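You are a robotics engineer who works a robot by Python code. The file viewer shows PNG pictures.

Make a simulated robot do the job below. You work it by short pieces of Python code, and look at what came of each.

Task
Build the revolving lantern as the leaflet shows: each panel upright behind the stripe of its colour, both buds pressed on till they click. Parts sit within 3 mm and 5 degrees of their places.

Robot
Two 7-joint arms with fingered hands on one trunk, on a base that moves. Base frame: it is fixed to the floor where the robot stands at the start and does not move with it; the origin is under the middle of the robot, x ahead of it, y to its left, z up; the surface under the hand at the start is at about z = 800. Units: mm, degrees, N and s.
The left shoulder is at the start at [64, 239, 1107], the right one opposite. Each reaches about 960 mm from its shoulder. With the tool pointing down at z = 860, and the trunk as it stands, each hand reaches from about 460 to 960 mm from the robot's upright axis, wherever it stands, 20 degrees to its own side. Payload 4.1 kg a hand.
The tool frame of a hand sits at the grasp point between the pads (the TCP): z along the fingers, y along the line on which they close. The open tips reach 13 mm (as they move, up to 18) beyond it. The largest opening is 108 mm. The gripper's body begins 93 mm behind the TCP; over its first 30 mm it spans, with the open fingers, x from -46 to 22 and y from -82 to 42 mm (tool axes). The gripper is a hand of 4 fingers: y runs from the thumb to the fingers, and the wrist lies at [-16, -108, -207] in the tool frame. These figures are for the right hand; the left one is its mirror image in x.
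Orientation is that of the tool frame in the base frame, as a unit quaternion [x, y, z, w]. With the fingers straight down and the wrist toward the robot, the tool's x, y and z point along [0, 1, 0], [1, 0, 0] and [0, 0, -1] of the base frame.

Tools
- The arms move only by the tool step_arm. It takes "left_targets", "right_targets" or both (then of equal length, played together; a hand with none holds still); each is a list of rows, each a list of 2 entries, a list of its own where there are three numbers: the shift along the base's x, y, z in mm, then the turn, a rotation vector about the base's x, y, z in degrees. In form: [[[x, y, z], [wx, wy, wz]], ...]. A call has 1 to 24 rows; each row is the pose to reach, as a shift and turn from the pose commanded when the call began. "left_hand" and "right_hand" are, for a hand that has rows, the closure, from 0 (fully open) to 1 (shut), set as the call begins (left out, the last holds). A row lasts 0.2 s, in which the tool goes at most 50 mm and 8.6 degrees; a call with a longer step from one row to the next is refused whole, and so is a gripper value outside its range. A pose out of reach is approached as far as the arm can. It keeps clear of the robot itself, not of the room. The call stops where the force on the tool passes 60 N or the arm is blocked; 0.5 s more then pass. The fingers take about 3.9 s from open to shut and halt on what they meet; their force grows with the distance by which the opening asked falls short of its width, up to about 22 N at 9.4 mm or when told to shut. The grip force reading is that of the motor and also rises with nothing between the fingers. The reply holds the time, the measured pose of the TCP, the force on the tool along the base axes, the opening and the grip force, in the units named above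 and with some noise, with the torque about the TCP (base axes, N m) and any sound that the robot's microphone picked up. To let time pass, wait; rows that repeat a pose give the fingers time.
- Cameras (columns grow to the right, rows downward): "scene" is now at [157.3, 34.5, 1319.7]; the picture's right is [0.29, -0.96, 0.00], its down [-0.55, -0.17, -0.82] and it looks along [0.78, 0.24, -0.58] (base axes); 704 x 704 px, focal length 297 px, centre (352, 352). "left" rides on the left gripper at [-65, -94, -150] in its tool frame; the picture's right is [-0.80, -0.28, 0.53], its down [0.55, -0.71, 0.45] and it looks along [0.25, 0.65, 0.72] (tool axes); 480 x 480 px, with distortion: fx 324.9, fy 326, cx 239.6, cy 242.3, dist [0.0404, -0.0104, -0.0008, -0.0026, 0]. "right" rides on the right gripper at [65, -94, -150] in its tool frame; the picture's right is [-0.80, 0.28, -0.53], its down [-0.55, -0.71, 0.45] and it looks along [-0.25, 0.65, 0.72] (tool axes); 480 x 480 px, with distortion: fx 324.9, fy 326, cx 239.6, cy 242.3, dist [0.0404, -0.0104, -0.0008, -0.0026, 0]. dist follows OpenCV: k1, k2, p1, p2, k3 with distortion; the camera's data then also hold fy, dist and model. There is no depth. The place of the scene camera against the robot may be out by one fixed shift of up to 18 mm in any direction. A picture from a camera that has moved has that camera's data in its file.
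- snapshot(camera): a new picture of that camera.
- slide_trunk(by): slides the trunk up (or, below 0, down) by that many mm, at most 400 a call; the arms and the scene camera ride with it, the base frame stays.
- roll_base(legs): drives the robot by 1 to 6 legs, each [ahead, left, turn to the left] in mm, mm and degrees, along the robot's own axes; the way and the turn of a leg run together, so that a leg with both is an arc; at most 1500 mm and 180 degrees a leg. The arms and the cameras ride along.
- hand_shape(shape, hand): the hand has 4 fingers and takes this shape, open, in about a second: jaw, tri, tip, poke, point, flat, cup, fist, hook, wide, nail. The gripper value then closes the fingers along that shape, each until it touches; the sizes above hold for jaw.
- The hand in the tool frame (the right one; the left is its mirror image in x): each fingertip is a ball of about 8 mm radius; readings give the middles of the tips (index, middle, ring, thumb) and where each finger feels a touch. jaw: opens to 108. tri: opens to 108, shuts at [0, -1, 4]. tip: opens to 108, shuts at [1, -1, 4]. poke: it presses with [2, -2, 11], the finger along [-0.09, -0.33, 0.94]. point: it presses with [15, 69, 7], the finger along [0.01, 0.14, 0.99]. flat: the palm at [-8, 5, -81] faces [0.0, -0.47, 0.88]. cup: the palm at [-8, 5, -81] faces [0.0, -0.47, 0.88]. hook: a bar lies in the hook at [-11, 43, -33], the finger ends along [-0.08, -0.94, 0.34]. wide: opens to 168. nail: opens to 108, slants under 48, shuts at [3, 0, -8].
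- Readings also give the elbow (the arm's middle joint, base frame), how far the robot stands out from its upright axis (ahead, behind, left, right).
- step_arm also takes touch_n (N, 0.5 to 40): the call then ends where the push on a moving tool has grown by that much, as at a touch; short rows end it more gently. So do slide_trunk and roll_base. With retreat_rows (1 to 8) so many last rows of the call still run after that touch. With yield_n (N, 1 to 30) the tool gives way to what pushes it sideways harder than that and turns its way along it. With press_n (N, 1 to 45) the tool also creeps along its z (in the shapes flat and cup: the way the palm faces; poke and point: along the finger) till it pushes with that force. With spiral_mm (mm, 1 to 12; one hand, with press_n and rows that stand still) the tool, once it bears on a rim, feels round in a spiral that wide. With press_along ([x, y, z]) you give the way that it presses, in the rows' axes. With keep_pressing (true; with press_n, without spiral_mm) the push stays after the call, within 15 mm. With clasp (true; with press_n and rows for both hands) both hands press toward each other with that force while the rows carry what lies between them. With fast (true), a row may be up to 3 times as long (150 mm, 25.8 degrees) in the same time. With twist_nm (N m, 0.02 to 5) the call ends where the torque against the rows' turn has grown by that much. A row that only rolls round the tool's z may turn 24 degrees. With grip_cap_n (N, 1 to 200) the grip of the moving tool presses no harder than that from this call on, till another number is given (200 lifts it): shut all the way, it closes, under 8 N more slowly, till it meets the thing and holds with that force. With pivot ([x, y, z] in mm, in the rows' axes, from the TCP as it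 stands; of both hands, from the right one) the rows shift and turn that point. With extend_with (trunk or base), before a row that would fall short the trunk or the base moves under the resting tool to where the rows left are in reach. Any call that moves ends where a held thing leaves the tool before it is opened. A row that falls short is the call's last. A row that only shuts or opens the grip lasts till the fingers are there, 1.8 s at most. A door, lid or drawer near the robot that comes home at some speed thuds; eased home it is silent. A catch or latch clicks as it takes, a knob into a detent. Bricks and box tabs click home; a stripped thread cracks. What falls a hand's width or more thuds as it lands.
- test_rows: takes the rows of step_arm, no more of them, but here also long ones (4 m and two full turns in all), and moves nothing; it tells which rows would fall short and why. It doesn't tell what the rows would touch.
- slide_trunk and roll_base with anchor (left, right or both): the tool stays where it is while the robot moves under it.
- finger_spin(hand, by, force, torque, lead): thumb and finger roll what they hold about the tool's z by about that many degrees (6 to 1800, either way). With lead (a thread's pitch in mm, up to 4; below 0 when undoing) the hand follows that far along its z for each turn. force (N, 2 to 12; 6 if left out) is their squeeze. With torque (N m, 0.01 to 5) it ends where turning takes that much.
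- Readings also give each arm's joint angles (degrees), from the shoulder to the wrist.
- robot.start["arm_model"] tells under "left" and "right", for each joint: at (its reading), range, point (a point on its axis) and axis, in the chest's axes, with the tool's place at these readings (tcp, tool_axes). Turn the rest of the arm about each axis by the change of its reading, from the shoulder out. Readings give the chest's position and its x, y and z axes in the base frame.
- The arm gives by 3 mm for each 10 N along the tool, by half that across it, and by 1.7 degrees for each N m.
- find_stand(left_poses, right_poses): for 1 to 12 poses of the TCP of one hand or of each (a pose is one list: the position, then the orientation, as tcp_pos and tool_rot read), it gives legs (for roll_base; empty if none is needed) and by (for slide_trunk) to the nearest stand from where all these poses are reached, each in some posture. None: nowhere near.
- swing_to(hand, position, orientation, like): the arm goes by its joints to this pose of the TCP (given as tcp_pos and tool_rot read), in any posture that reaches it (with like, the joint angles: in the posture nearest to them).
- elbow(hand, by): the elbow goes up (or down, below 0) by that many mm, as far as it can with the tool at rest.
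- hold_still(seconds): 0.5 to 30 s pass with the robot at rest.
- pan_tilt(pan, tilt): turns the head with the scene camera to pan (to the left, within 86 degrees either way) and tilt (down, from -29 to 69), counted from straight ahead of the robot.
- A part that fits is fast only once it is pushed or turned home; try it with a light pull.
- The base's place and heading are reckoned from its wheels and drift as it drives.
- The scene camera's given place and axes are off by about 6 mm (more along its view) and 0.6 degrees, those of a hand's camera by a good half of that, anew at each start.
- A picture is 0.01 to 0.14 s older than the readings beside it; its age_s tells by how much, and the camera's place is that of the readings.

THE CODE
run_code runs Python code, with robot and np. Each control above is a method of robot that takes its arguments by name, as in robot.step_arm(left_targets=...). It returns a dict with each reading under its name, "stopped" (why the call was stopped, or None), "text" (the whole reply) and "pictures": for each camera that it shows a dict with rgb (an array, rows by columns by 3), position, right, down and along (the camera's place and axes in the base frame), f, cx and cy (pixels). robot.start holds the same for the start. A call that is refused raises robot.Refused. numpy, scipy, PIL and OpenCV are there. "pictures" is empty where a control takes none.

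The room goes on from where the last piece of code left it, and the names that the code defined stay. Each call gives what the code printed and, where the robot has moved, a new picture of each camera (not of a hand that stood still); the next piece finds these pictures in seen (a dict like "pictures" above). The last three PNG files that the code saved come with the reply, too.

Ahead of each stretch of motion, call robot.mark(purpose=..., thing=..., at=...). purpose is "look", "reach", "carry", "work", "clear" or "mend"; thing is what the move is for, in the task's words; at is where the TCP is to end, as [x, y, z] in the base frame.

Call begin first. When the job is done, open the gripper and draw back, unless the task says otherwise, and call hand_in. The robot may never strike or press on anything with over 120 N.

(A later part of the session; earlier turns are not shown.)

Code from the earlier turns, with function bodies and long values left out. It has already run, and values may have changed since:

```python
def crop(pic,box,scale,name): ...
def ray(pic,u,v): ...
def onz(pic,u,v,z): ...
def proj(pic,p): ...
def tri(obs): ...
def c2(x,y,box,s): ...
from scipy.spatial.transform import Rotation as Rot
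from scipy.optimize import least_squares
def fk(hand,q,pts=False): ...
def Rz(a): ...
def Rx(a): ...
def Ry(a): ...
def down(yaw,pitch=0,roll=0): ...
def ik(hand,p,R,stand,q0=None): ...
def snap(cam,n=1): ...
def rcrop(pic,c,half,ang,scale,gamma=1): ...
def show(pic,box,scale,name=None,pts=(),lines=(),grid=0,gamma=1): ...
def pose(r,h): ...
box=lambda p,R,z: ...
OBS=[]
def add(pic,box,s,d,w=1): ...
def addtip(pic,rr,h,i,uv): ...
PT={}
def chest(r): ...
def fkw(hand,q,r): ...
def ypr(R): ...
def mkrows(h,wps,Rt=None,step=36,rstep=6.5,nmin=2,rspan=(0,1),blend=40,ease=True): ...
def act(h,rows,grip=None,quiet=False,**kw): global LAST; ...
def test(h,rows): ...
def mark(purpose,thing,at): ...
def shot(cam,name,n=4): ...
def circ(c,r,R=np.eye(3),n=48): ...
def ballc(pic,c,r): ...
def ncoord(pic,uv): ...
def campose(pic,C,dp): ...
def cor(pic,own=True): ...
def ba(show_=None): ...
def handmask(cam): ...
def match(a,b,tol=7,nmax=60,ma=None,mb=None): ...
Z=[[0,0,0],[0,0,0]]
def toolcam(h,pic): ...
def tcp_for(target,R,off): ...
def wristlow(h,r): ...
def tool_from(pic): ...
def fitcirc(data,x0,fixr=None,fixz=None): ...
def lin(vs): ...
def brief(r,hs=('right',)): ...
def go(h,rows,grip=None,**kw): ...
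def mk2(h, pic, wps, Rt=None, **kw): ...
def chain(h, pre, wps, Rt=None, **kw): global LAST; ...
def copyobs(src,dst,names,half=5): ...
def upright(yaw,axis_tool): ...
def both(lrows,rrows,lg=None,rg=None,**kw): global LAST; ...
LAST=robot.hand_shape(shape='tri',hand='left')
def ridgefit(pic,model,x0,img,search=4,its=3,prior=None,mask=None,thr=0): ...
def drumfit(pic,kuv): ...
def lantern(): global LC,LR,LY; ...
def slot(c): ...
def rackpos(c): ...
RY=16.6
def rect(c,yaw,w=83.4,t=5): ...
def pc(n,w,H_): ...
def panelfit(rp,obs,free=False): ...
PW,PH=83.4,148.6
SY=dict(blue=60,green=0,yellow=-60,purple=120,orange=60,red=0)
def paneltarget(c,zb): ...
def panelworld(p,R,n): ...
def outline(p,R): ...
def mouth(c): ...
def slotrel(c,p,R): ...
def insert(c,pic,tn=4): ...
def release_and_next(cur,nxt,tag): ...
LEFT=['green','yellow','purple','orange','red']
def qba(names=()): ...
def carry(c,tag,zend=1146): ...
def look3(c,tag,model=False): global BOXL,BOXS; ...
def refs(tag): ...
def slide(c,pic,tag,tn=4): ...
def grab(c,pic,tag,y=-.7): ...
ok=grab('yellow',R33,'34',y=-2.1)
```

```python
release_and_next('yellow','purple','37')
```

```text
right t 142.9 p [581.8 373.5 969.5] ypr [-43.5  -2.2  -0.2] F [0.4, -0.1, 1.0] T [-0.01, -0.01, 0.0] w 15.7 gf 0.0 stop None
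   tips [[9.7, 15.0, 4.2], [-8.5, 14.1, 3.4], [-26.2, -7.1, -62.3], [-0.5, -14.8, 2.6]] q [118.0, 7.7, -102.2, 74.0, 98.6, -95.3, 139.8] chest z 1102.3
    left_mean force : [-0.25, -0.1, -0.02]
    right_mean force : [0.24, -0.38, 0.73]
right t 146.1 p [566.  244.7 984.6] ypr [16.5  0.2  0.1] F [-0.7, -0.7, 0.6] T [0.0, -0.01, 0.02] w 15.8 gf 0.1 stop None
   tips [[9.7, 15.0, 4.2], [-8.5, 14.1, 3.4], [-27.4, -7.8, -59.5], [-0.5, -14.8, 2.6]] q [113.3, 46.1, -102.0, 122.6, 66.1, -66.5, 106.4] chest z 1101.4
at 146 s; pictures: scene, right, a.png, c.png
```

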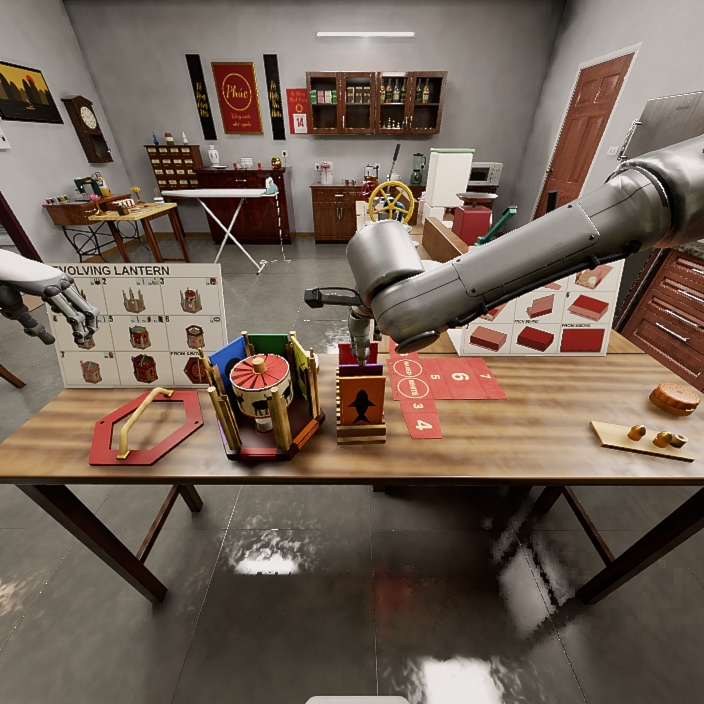

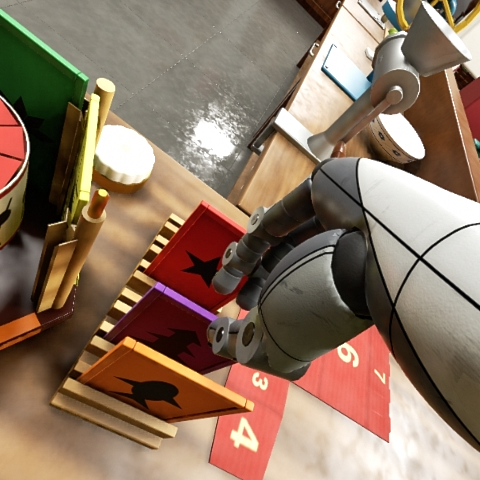

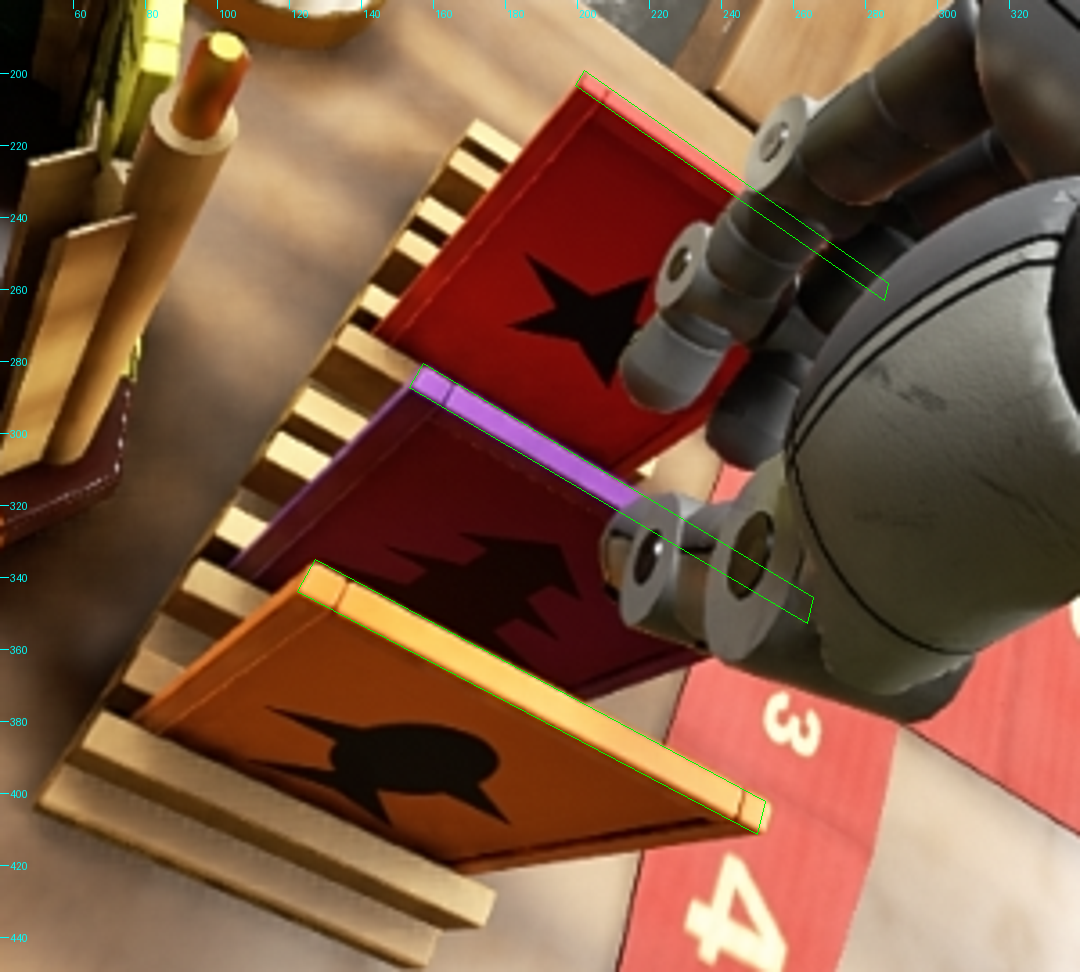

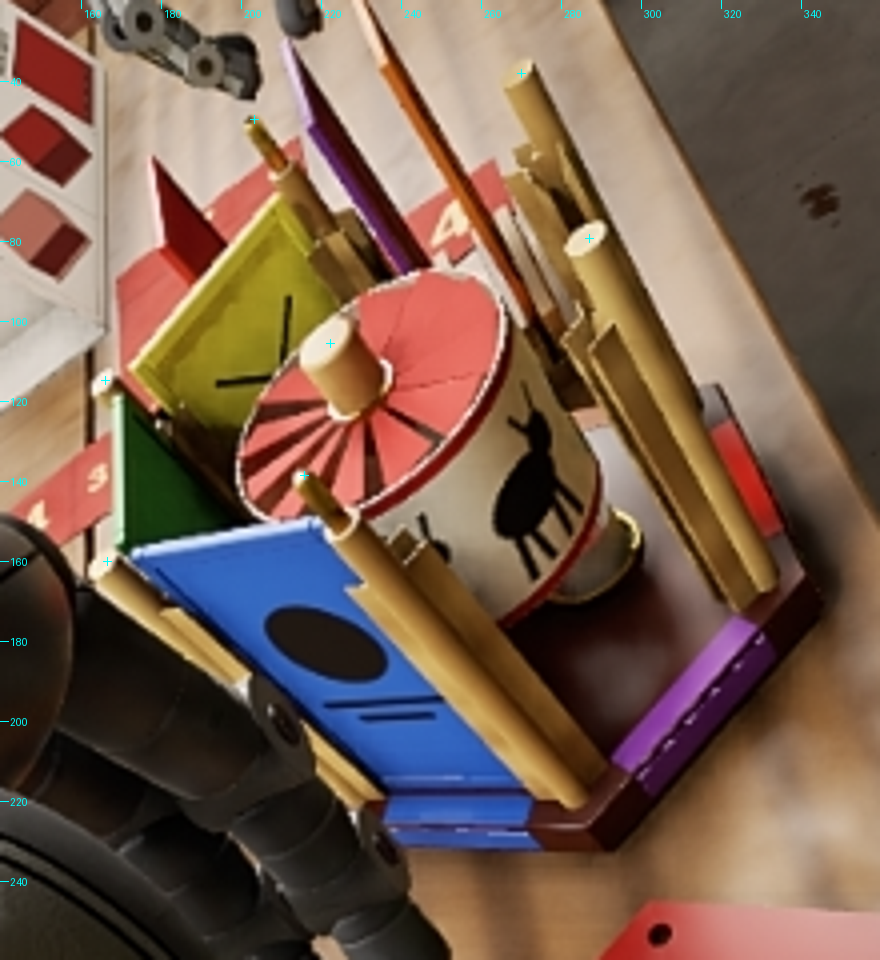

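```python
add(R37,(40,180),3.6,dict(purpleTL=(417,376),orangeTL=(305,577),orangeTR=(767,817),pinR=(225,46)))
qba(['purpleTL','orangeTL','orangeTR'])
def grab(c,pic,tag,y=-.7,z=-6):
    b=rackpos(c);Rg=down(RY);tg=tcp_for((b[0],b[1],963.2),Rg,[0,y,z])
    print('trim',tg-tool_from(pic)[0])
    go('right',mk2('right',pic,[tg+[0,0,19],tg],Rg,step=8,blend=4))
    r=act('right',[Z],grip=1,grip_cap_n=12)
    R_=shot('right','R'+tag)
    show(cor(R_),(40,180,340,450),3,'a.png',grid=20,lines=[rect(rackpos(c),RY) for c in LEFT])
    t=r.get('right_touch');return t is not None and all(t[i] is not None and abs(t[i][1])<8 for i in (0,1,3))
ok=grab('purple',R37,'38',y=-1.2);print(ok)
if ok:
    c='purple';s=slot(c);p,_=pose(LAST,'right');LEFT.remove(c)
    mark("carry","purple panel",(s[0],s[1],968))
    rows=chain('right',[(0,0,z) for z in (5,14,30,57,88,119,143)],[(p[0],p[1],1172),(s[0],s[1],1163),(s[0],s[1],1152)],down(LY+SY[c]),step=30,rstep=8.2,blend=42,rspan=(0.06,1))
    print(len(rows))
    r=go('right',rows);look3(c,'39')
```

```text
R35 [0.09, -0.14, 0.03, 0.02, -0.06, 0.08]
  R37 [-0.16, 0.14, -0.24, -0.01, 0.02, 0.1]
purpleTL [553.8 283.6 963. ] [0.4 1.1 0.1 0.6 0.4]
orangeTL [519.  273.  963.8] [0.2 0.4 0.4 0.4 0.3]
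orangeTR [544.2 192.5 962.9] [0.5 0.9 0.2]
lantern [524.  434.6   0. ] yaw 14.08 R 103.33
trim [  0.3  -0.2 -27.9]
right t 147.5 p [568.5 243.1 957.9] ypr [16.5 -0.4 -0.1] F [0.2, 0.3, 0.1] T [0.0, 0.0, -0.02] w 15.8 gf 0.0 stop None
   tips [[9.7, 15.0, 4.2], [-8.5, 14.1, 3.4], [-27.4, -7.8, -59.5], [-0.5, -14.8, 2.6]] q [110.4, 45.1, -103.2, 122.9, 61.5, -66.7, 108.7] chest z 1101.2
right t 149.0 p [568.4 243.1 957.9] ypr [16.5 -0.3 -0. ] F [0.6, -0.5, -0.5] T [0.02, -0.03, 0.03] w 3.6 gf 12.2 stop None
   tips [[8.2, 7.1, 4.3], [-9.1, 7.3, 3.2], [-27.6, -8.4, -64.4], [0.1, -8.6, 2.4]] q [110.4, 45.1, -103.2, 122.9, 61.4, -66.7, 108.7] chest z 1101.2
    left_mean force : [-0.02, 0.05, 0.04]
    right_mean force : [0.08, -0.1, 0.21]
    right_touch : [[9.8, 2.1, 3.9], [-9.3, 2.2, 4.1], None, [1.2, -3.1, 3.2]]
True
24
right t 155.1 p [ 463.6  495.9 1151.6] ypr [134.2  -0.    0.1] F [-0.2, -0.4, -0.2] T [-0.01, -0.03, 0.01] w 3.6 gf 12.0 stop None
   tips [[10.3, 7.0, 3.9], [-9.2, 7.1, 3.8], [-28.0, -4.7, -70.5], [0.1, -8.6, 2.4]] q [115.1, 3.5, -52.5, 39.6, 122.0, -90.0, -49.9] chest z 1101.3
    right_touch : [[9.8, 3.0, 3.4], [-8.7, 1.3, 3.4], None, [1.0, -2.7, 2.8]]
at 155 s; pictures: scene, right, a.png, b.png, c.png
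```

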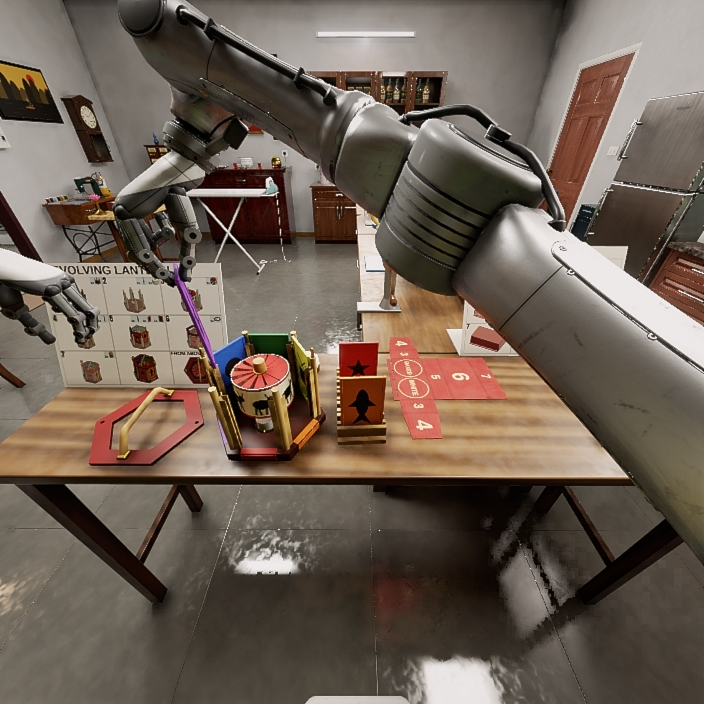

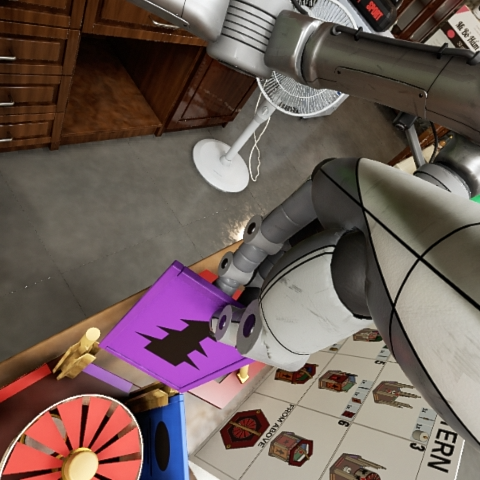

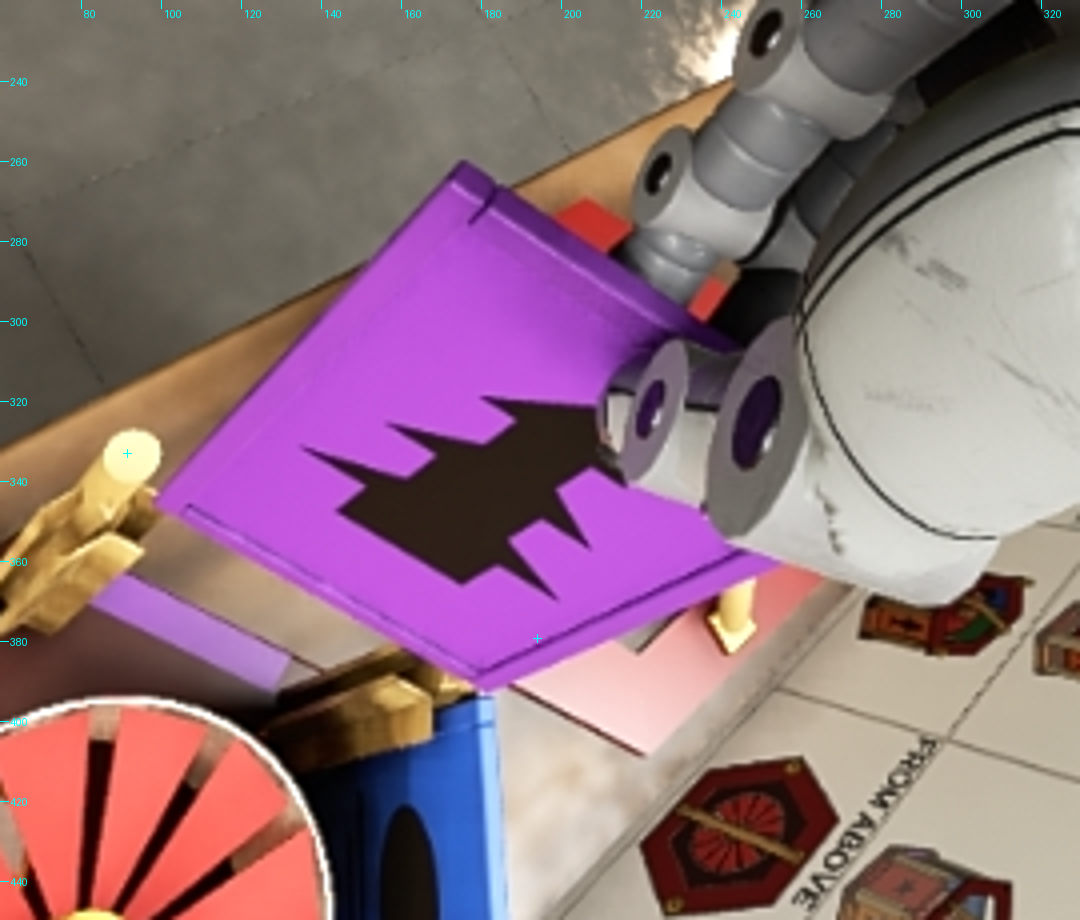

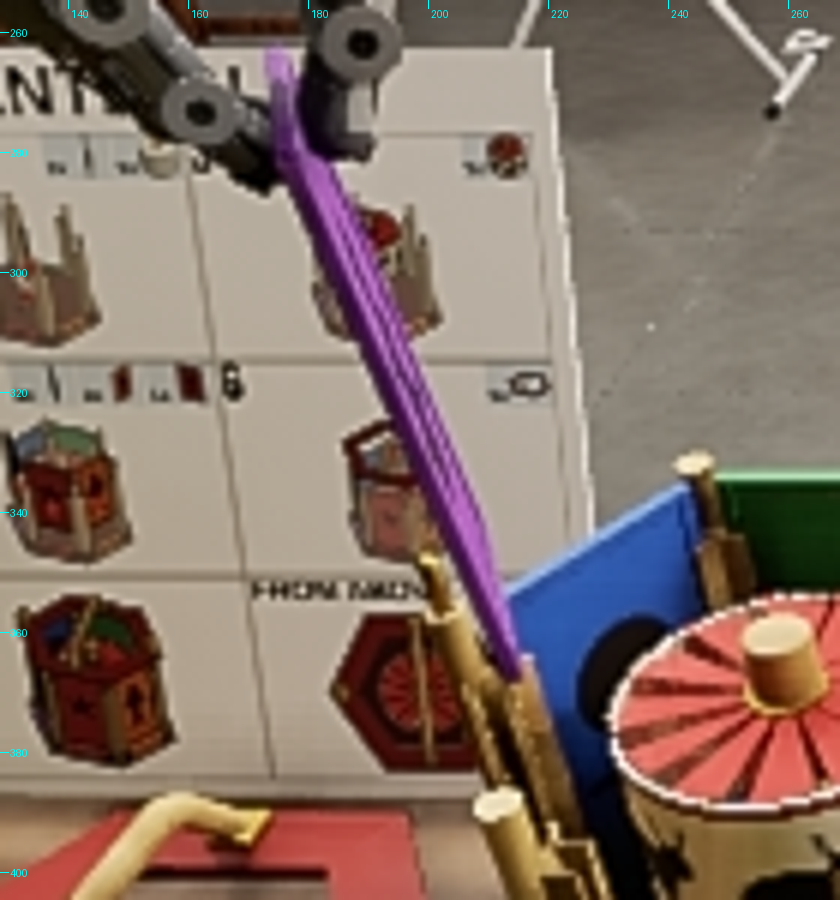

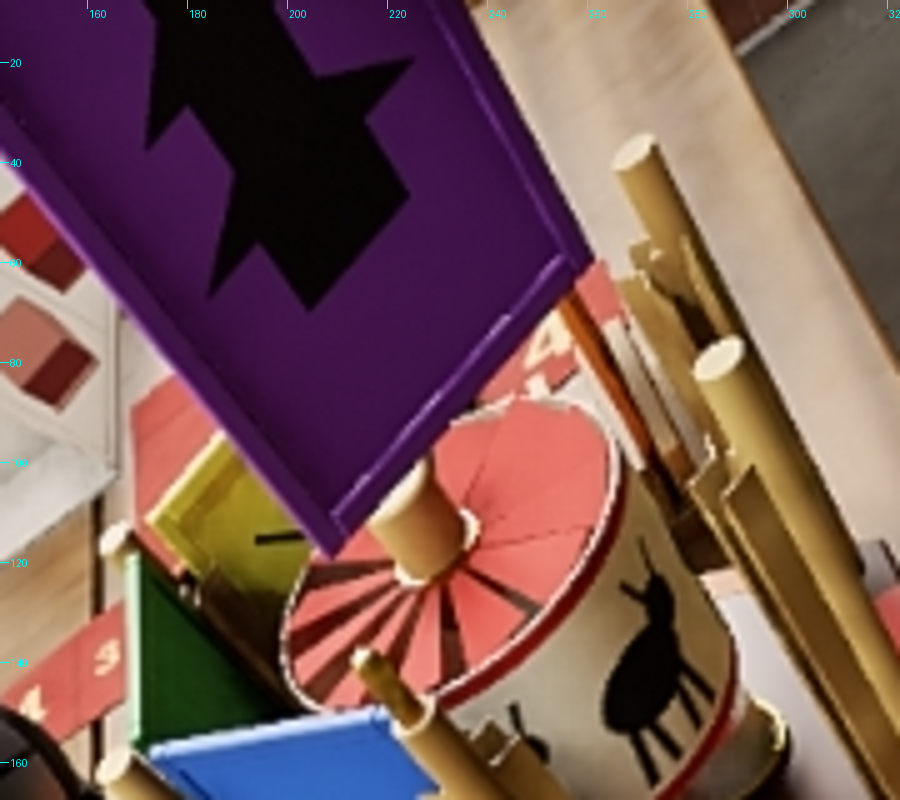

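```python
refs('39');add(R39,(60,220),4,dict(postFL=(133,456),purB=(277,694)));add(L39,BOXL,5,dict(postBL=(115,769),postBR=(114,537)))
qba()
pt,pR,x=panelfit(R39,[(R39,(60,220),4,dict(BLn=(153,506),BRn=(484,692),TLn=(450,182),TLf=(464,159))),(S39,BOXS,6,dict(TRm=(277,50),BLm=(513,679))),(L39,BOXL,5,dict(BRf=(333,560),BLf=(595,262)))])
slotrel('purple',*tool_from(R39))
```

```text
copied 5
copied 4
  S39 [0.1, 0.09, 0.07, 0.01, -0.03, 0.01]
  R39 [-0.16, -0.18, -0.08, -0.12, 0.1, 0.03]
lantern [524.2 434.7   0. ] yaw 14.08 R 103.39
panel [0.64, -0.93, -5.88, 3.93, -0.25, 2.23, 83.4, 148.6] res px [0.2, -0.1, 0.9, 0.5, -0.0, 0.1, 0.1, -0.1, 0.0, 0.3, 0.7, 0.4, 0.5, -0.5, 0.5, -0.3]
   BLm along 43.9 across -9.4 z 1009.0
   BRm along -39.4 across -12.4 z 1009.1
   TLm along 43.8 across 0.8 z 1157.2
   TRm along -39.6 across -2.2 z 1157.4
at 155 s; pictures: none, as the robot has not moved
```

```python
slide('purple',R39,'40')
```

```text
shift [   0.7    2.2 -181.6] turn [2.8 2.7 2. ]
right t 163.7 p [462.7 497.4 970. ] ypr [136.2  -3.7   0.3] F [-0.4, -0.2, 0.9] T [-0.01, 0.02, -0.05] w 4.1 gf 12.2 stop stopped in row 24 (right hand): the force on the tool changed by as much as was asked; the commanded pose now lies on the row's line, as far along as the tool got
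   tips [[10.3, 7.0, 3.9], [-8.5, 6.4, 3.2], [-28.0, -4.7, -70.5], [0.7, -10.1, 1.8]] q [96.6, 6.3, -62.0, 59.9, 118.7, -73.4, -51.4] chest z 1101.2
    right_touch : [[9.7, 2.3, 2.4], [-8.9, 1.0, 2.7], None, [0.8, -4.1, 3.1]]
   BLm along 43.0 across 1.2 z 827.3
   BRm along -40.4 across 1.1 z 827.1
   TLm along 42.8 across 1.7 z 975.9
   TRm along -40.6 across 1.6 z 975.7
at 164 s; pictures: scene, right, a.png, c.png
```

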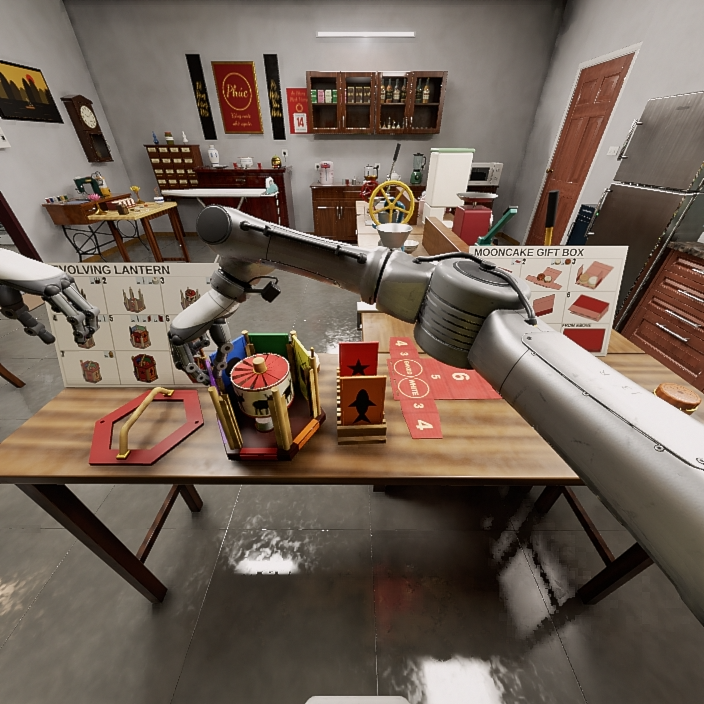

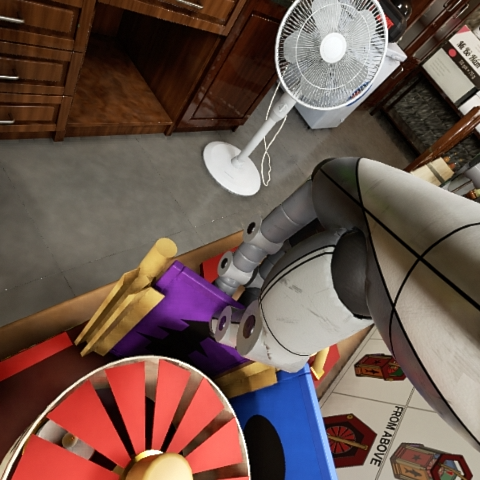

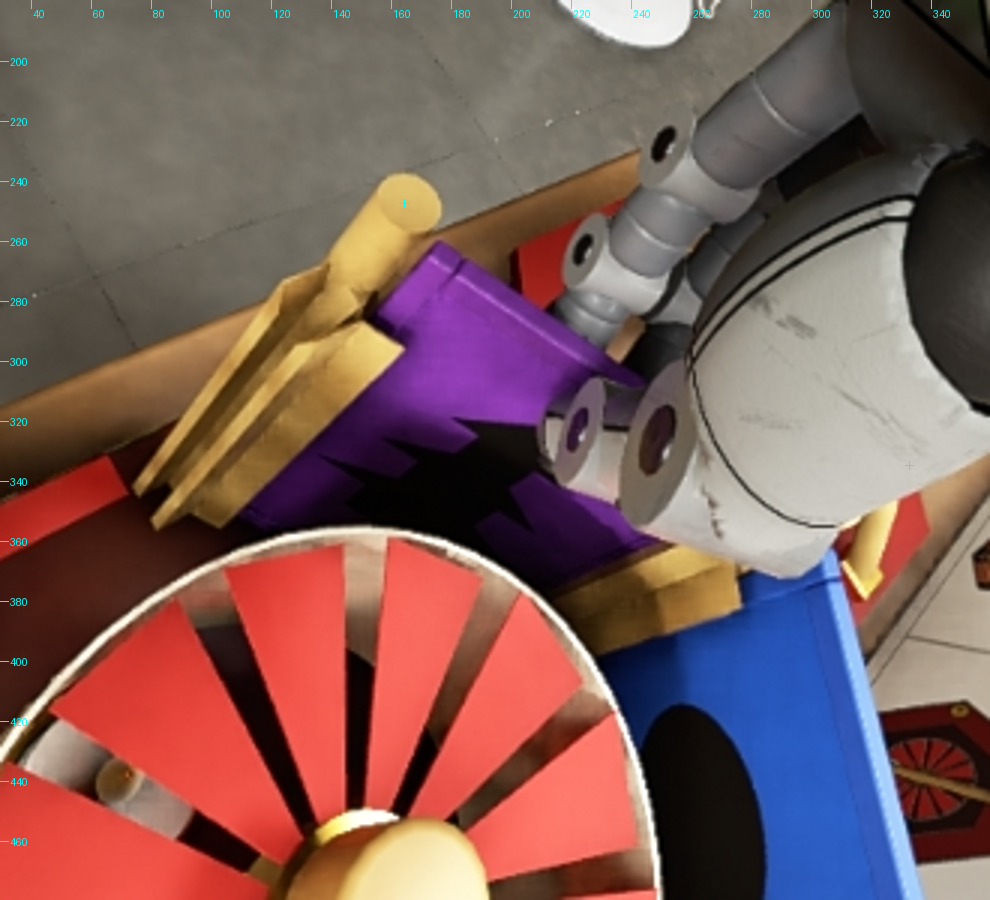

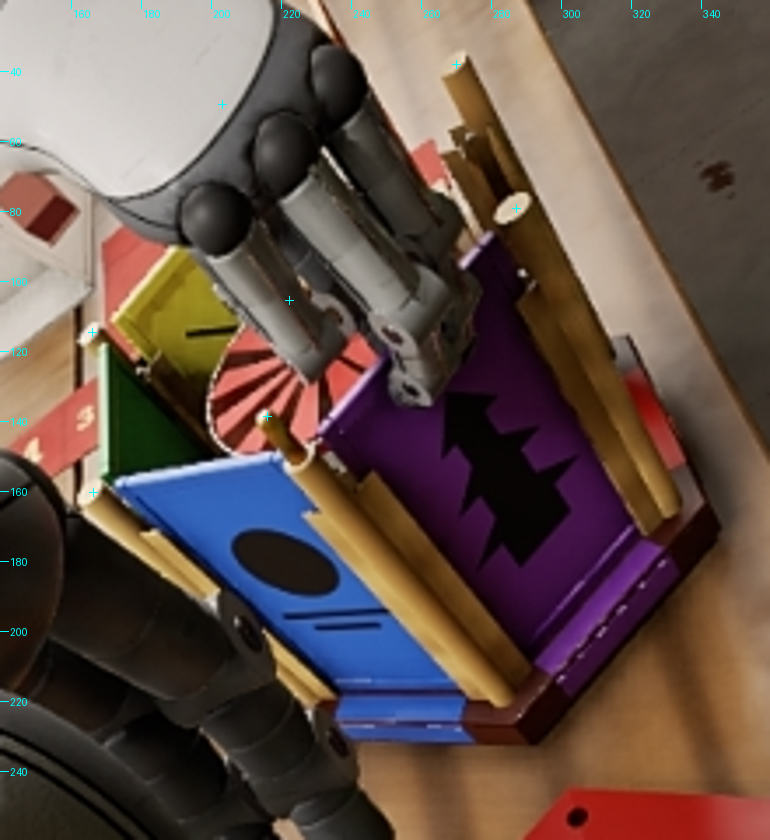

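```python
release_and_next('purple','orange','41')
```

```text
right t 166.0 p [464.7 498.7 969.6] ypr [136.2  -3.8   0.4] F [-0.3, -0.5, 0.0] T [-0.01, 0.01, 0.0] w 13.6 gf 0.0 stop None
   tips [[9.1, 15.0, 4.1], [-8.6, 14.9, 4.0], [-26.5, -9.0, -60.0], [0.2, -16.0, 4.5]] q [96.7, 6.1, -61.8, 59.3, 118.7, -73.7, -51.7] chest z 1101.3
    left_mean force : [0.05, -0.09, -0.25]
    right_mean force : [-0.04, 0.24, 0.31]
right t 171.9 p [533.5 232.4 986.4] ypr [16.6 -0.2 -0.4] F [0.1, 0.5, -0.2] T [0.0, -0.02, -0.01] w 13.6 gf 0.1 stop None
   tips [[9.1, 15.0, 4.1], [-8.6, 14.9, 4.0], [-26.5, -9.0, -60.0], [0.2, -16.0, 4.5]] q [110.6, 47.6, -97.2, 128.9, 64.6, -72.9, 109.2] chest z 1101.6
at 172 s; pictures: scene, right, a.png, c.png
```

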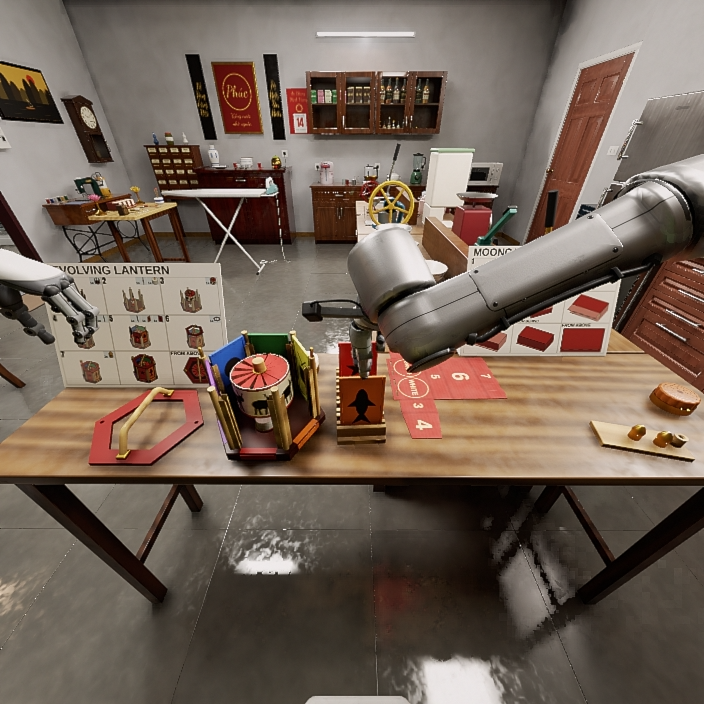

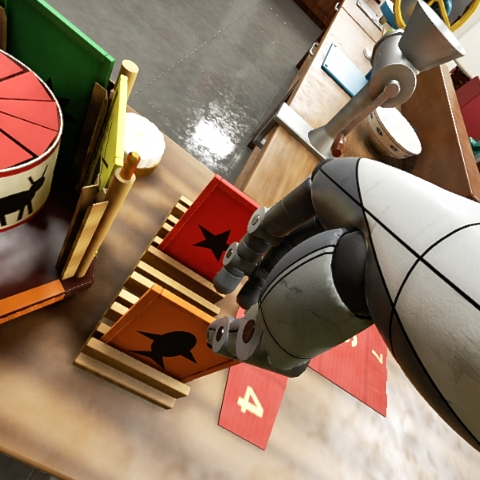

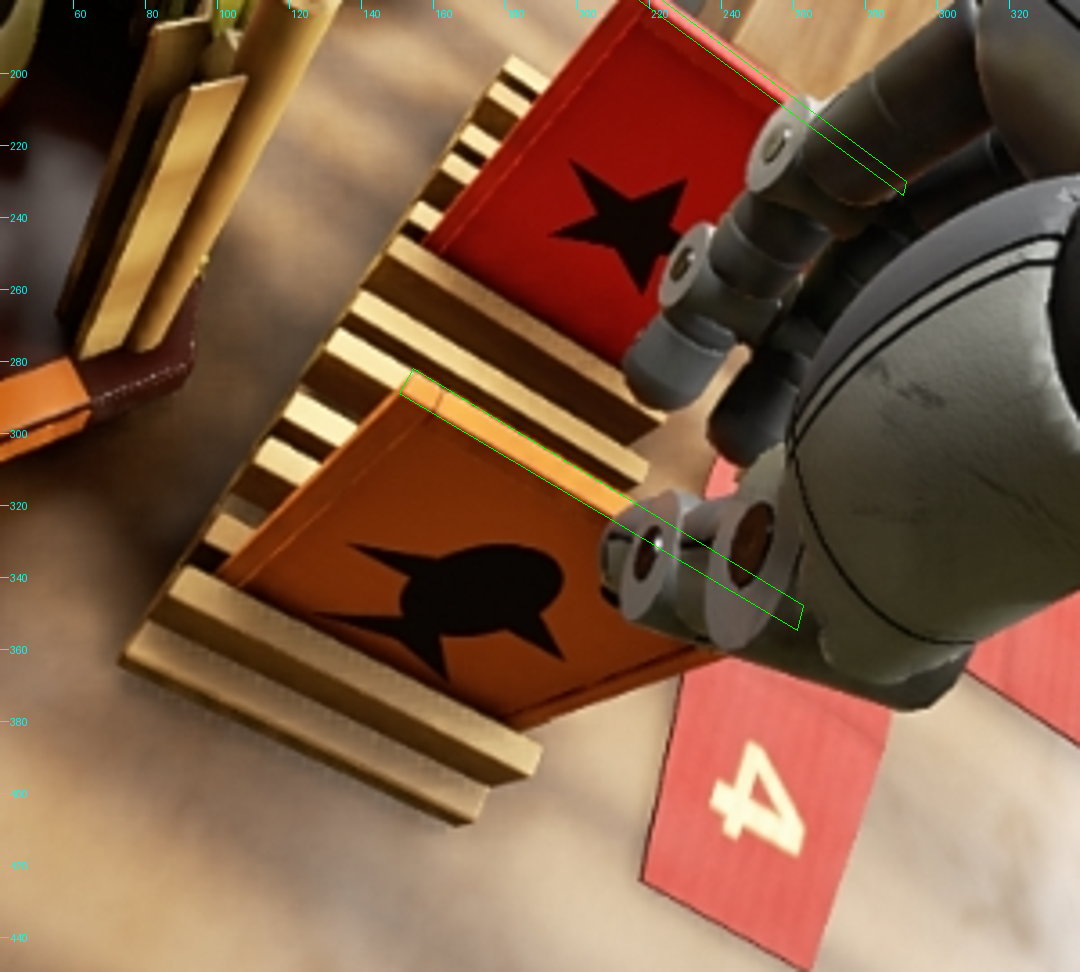

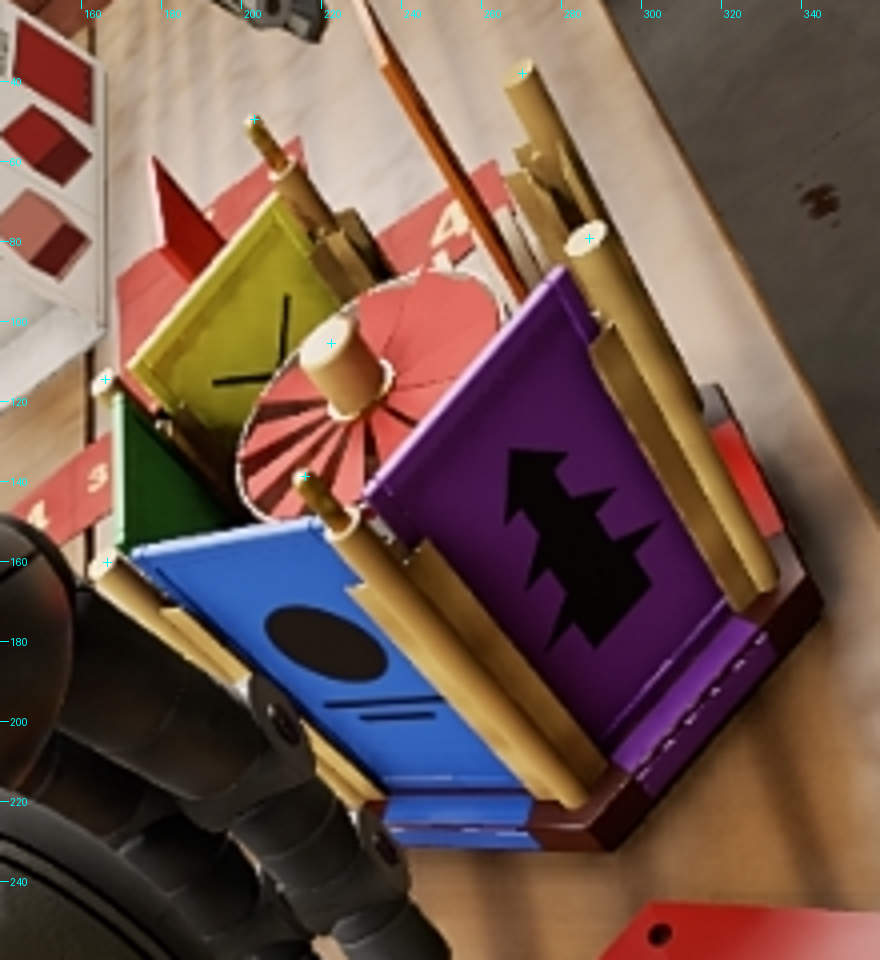

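```python
ok=grab('orange',R41,'42',y=-.8);print(ok)
if ok:
    c='orange';s=slot(c);p,_=pose(LAST,'right');LEFT.remove(c)
    mark("carry","orange panel",(s[0],s[1],968))
    rows=chain('right',[(0,0,z) for z in (5,14,27)],[(p[0],p[1],1172),(s[0],s[1],1165),(s[0],s[1],1152)],down(LY+SY[c]),step=30,rstep=8,blend=38,rspan=(0.45,1))
    print(len(rows))
    r=go('right',rows);look3(c,'43')
```

```text
trim [ -1.6   0.2 -29.4]
right t 173.5 p [531.4 232.6 955.5] ypr [16.5 -0.2  0.3] F [-0.1, -0.3, 0.1] T [0.02, 0.02, 0.02] w 13.6 gf 0.0 stop None
   tips [[9.1, 15.0, 4.1], [-8.6, 14.9, 4.0], [-26.5, -9.0, -60.0], [0.2, -16.0, 4.5]] q [107.2, 46.3, -98.6, 129.5, 59.9, -73.0, 112.0] chest z 1101.6
right t 175.0 p [531.7 232.5 955.8] ypr [16.7 -0.2  0.1] F [-0.6, -0.4, -0.2] T [-0.01, -0.04, 0.07] w 0.0 gf 11.8 stop None
   tips [[9.5, 7.7, 4.0], [-8.1, 7.9, 5.0], [-26.8, -6.5, -64.7], [1.3, -8.1, 3.8]] q [107.2, 46.4, -98.5, 129.5, 59.9, -73.0, 111.8] chest z 1101.6
    left_mean force : [0.2, 0.08, 0.08]
    right_mean force : [-0.24, -0.27, 0.45]
    right_touch : [[9.0, 2.9, 4.0], [-7.6, 2.9, 4.8], None, [1.0, -2.0, 3.4]]
True
18
right t 179.3 p [ 501.2  354.4 1153.8] ypr [74.1  0.3  0.2] F [-0.5, 0.8, 0.5] T [0.0, -0.01, -0.01] w 0.0 gf 11.8 stop None
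   tips [[9.9, 7.8, 4.4], [-9.8, 7.2, 4.0], [-27.1, -4.5, -71.6], [1.3, -8.1, 3.8]] q [113.7, 41.4, -73.6, 102.9, 100.9, -59.4, 31.9] chest z 1102.6
    right_touch : [[10.1, 2.2, 3.8], [-7.9, 1.6, 3.9], None, [0.4, -3.4, 4.0]]
at 179 s; pictures: scene, right, a.png, b.png, c.png
```

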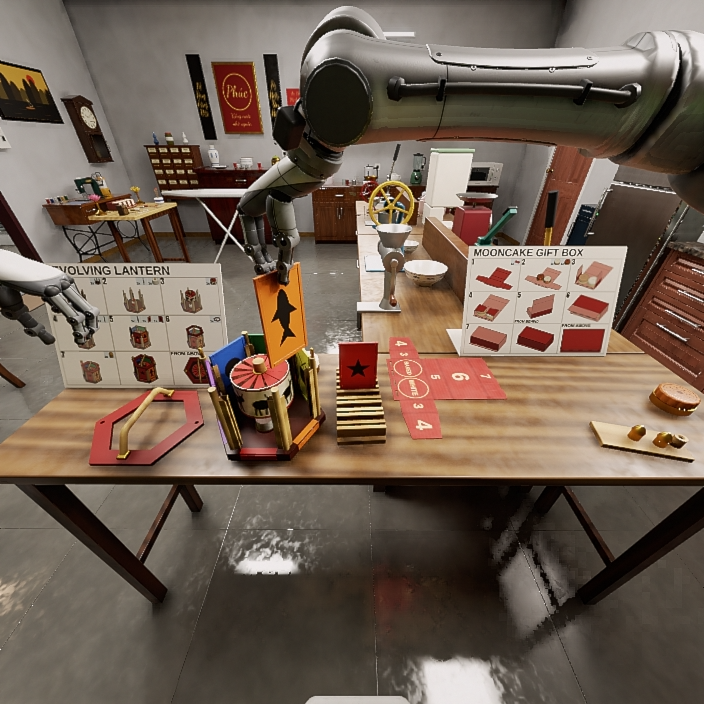

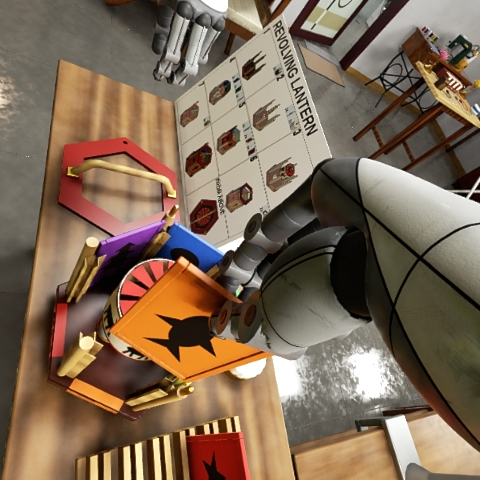

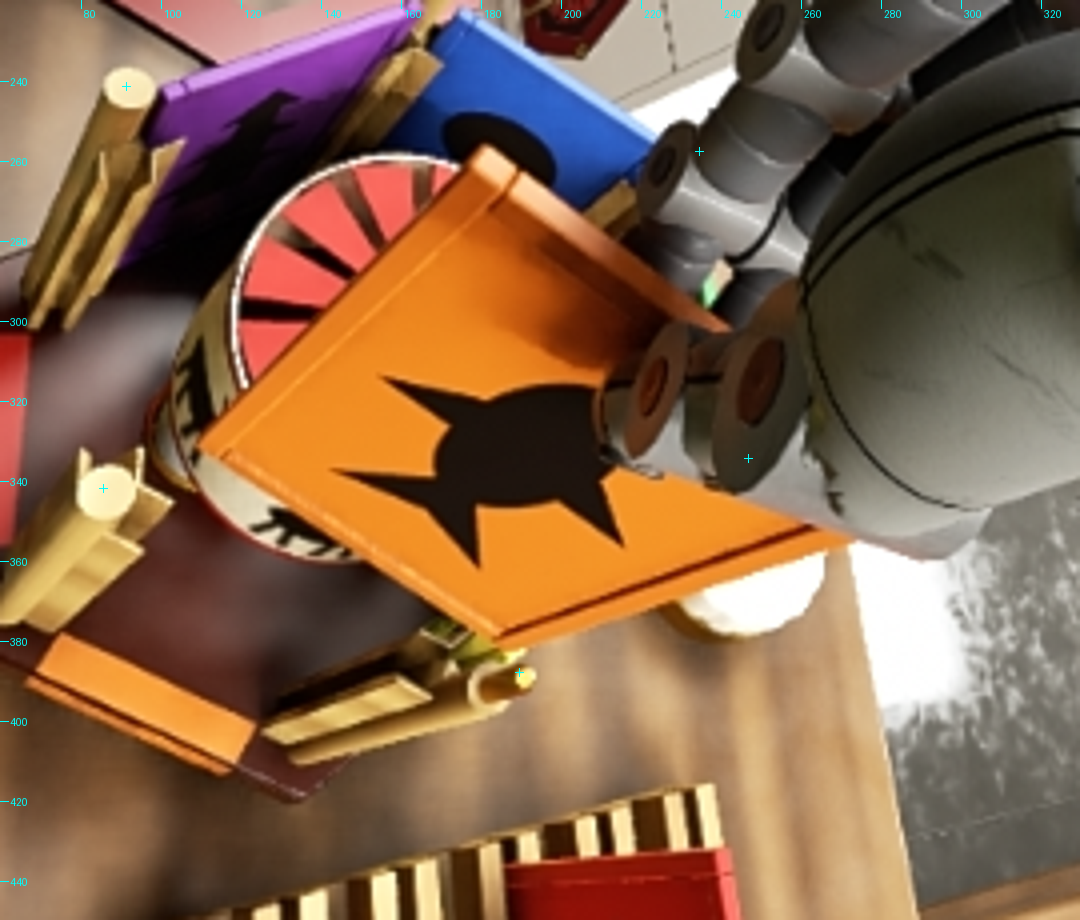

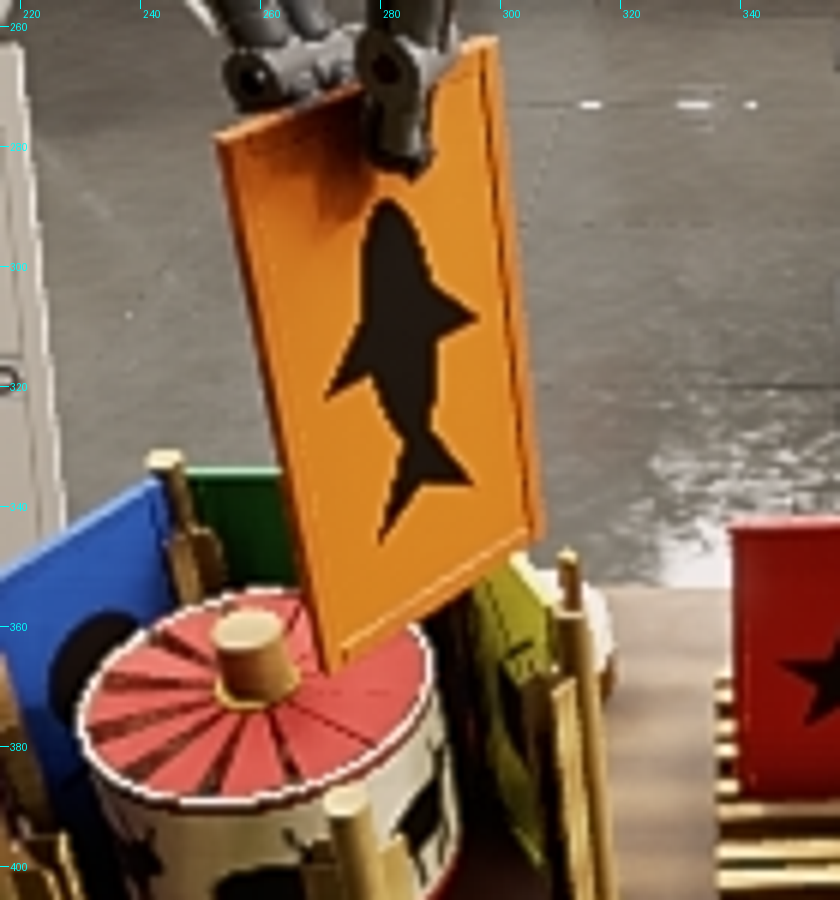

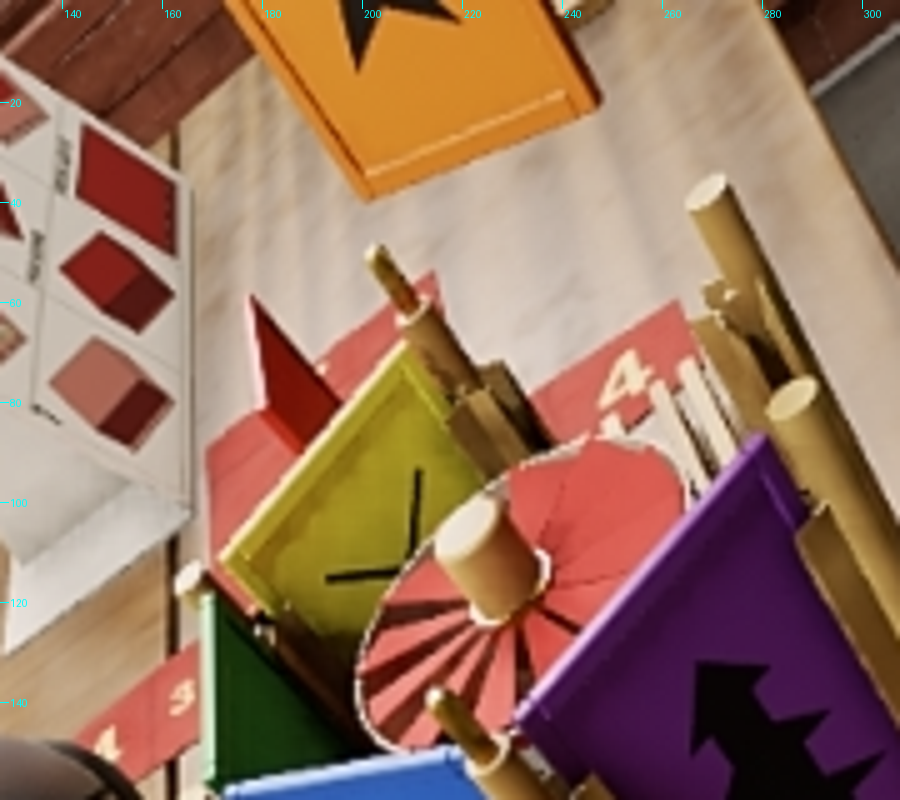

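```python
refs('43');add(R43,(60,220),4,dict(postFL=(129,87),postFR=(108,491),pinR=(524,677),orA=(62,632),orB=(256,722)))
qba()
def panelfit(rp,obs):
    p,R=tool_from(rp)
    def f(x):
        Rp=Rot.from_rotvec(x[3:6],degrees=True).as_matrix();res=[]
        for pic,box,s,d in obs:
            c=cor(pic)
            for n,a in d.items(): res+=list((proj(c,p+R@(x[:3]+Rp@pc(n,PW,PH)))-c2(*a,box,s))/.5)
        return np.r_[res,(x[2]+6)/2]
    s=least_squares(f,[0,0,-6,0,0,0]);x=s.x
    print('panel',np.round(x,2).tolist(),'res px',np.round(s.fun[:-1]*.5,1).tolist())
    return x[:3],Rot.from_rotvec(x[3:6],degrees=True).as_matrix(),np.abs(s.fun[:-1]).max()*.5
pt,pR,e=panelfit(R43,[(R43,(60,220),4,dict(BLn=(196,447),BRn=(503,651),TLn=(470,165),TLf=(484,142))),(S43,BOXS,6,dict(TLn=(226,143),TRn=(498,39),BLn=(331,675),BRn=(545,537))),(L43,BOXL,5,dict(BRf=(369,201),BLf=(592,110)))])
slotrel('orange',*tool_from(R43))
if e<1.6: slide('orange',R43,'44')
```

```text
copied 3
copied 4
  S43 [0.01, 0.05, 0.06, 0.01, -0.02, 0.01]
  R43 [-0.26, 0.16, -0.25, 0.02, 0.08, 0.03]
lantern [524.3 434.7   0. ] yaw 14.08 R 103.42
panel [-0.29, 0.29, -6.15, -0.26, -0.05, 5.69] res px [0.1, -0.5, 0.6, 0.3, -0.3, -0.1, 0.4, -0.1, 0.6, -0.1, -0.3, 0.7, 0.2, 0.1, 0.1, -0.1, -0.4, -0.2, 1.3, -0.1]
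   BLm along 42.5 across 4.0 z 1011.6
   BRm along -40.5 across -4.2 z 1011.4
   TLm along 42.0 across 4.0 z 1160.2
   TRm along -41.0 across -4.2 z 1160.0
shift [   0.5   -0.1 -184.5] turn [-0.  -0.2  5.6]
right t 181.6 p [ 501.   354.4 1116.7] ypr [79.6  0.6 -0.1] F [-0.1, 0.4, -0.1] T [0.02, -0.02, 0.0] w 0.0 gf 12.3 stop stopped in row 7 (right hand): the force on the tool changed by as much as was asked; the commanded pose now lies on the row's line, as far along as the tool got
   tips [[9.7, 8.7, 3.8], [-8.6, 6.4, 3.5], [-27.1, -4.5, -71.6], [0.8, -9.3, 3.7]] q [110.4, 41.1, -74.3, 104.5, 100.4, -56.5, 26.5] chest z 1100.7
    right_touch : [[10.3, 4.8, 5.5], [-8.2, 0.8, 4.2], None, [0.6, -3.3, 3.8]]
   BLm along 41.4 across 0.9 z 974.1
   BRm along -42.0 across 0.6 z 974.4
   TLm along 41.8 across 1.7 z 1122.7
   TRm along -41.6 across 1.4 z 1123.0
at 182 s; pictures: scene, right, a.png, c.png
```

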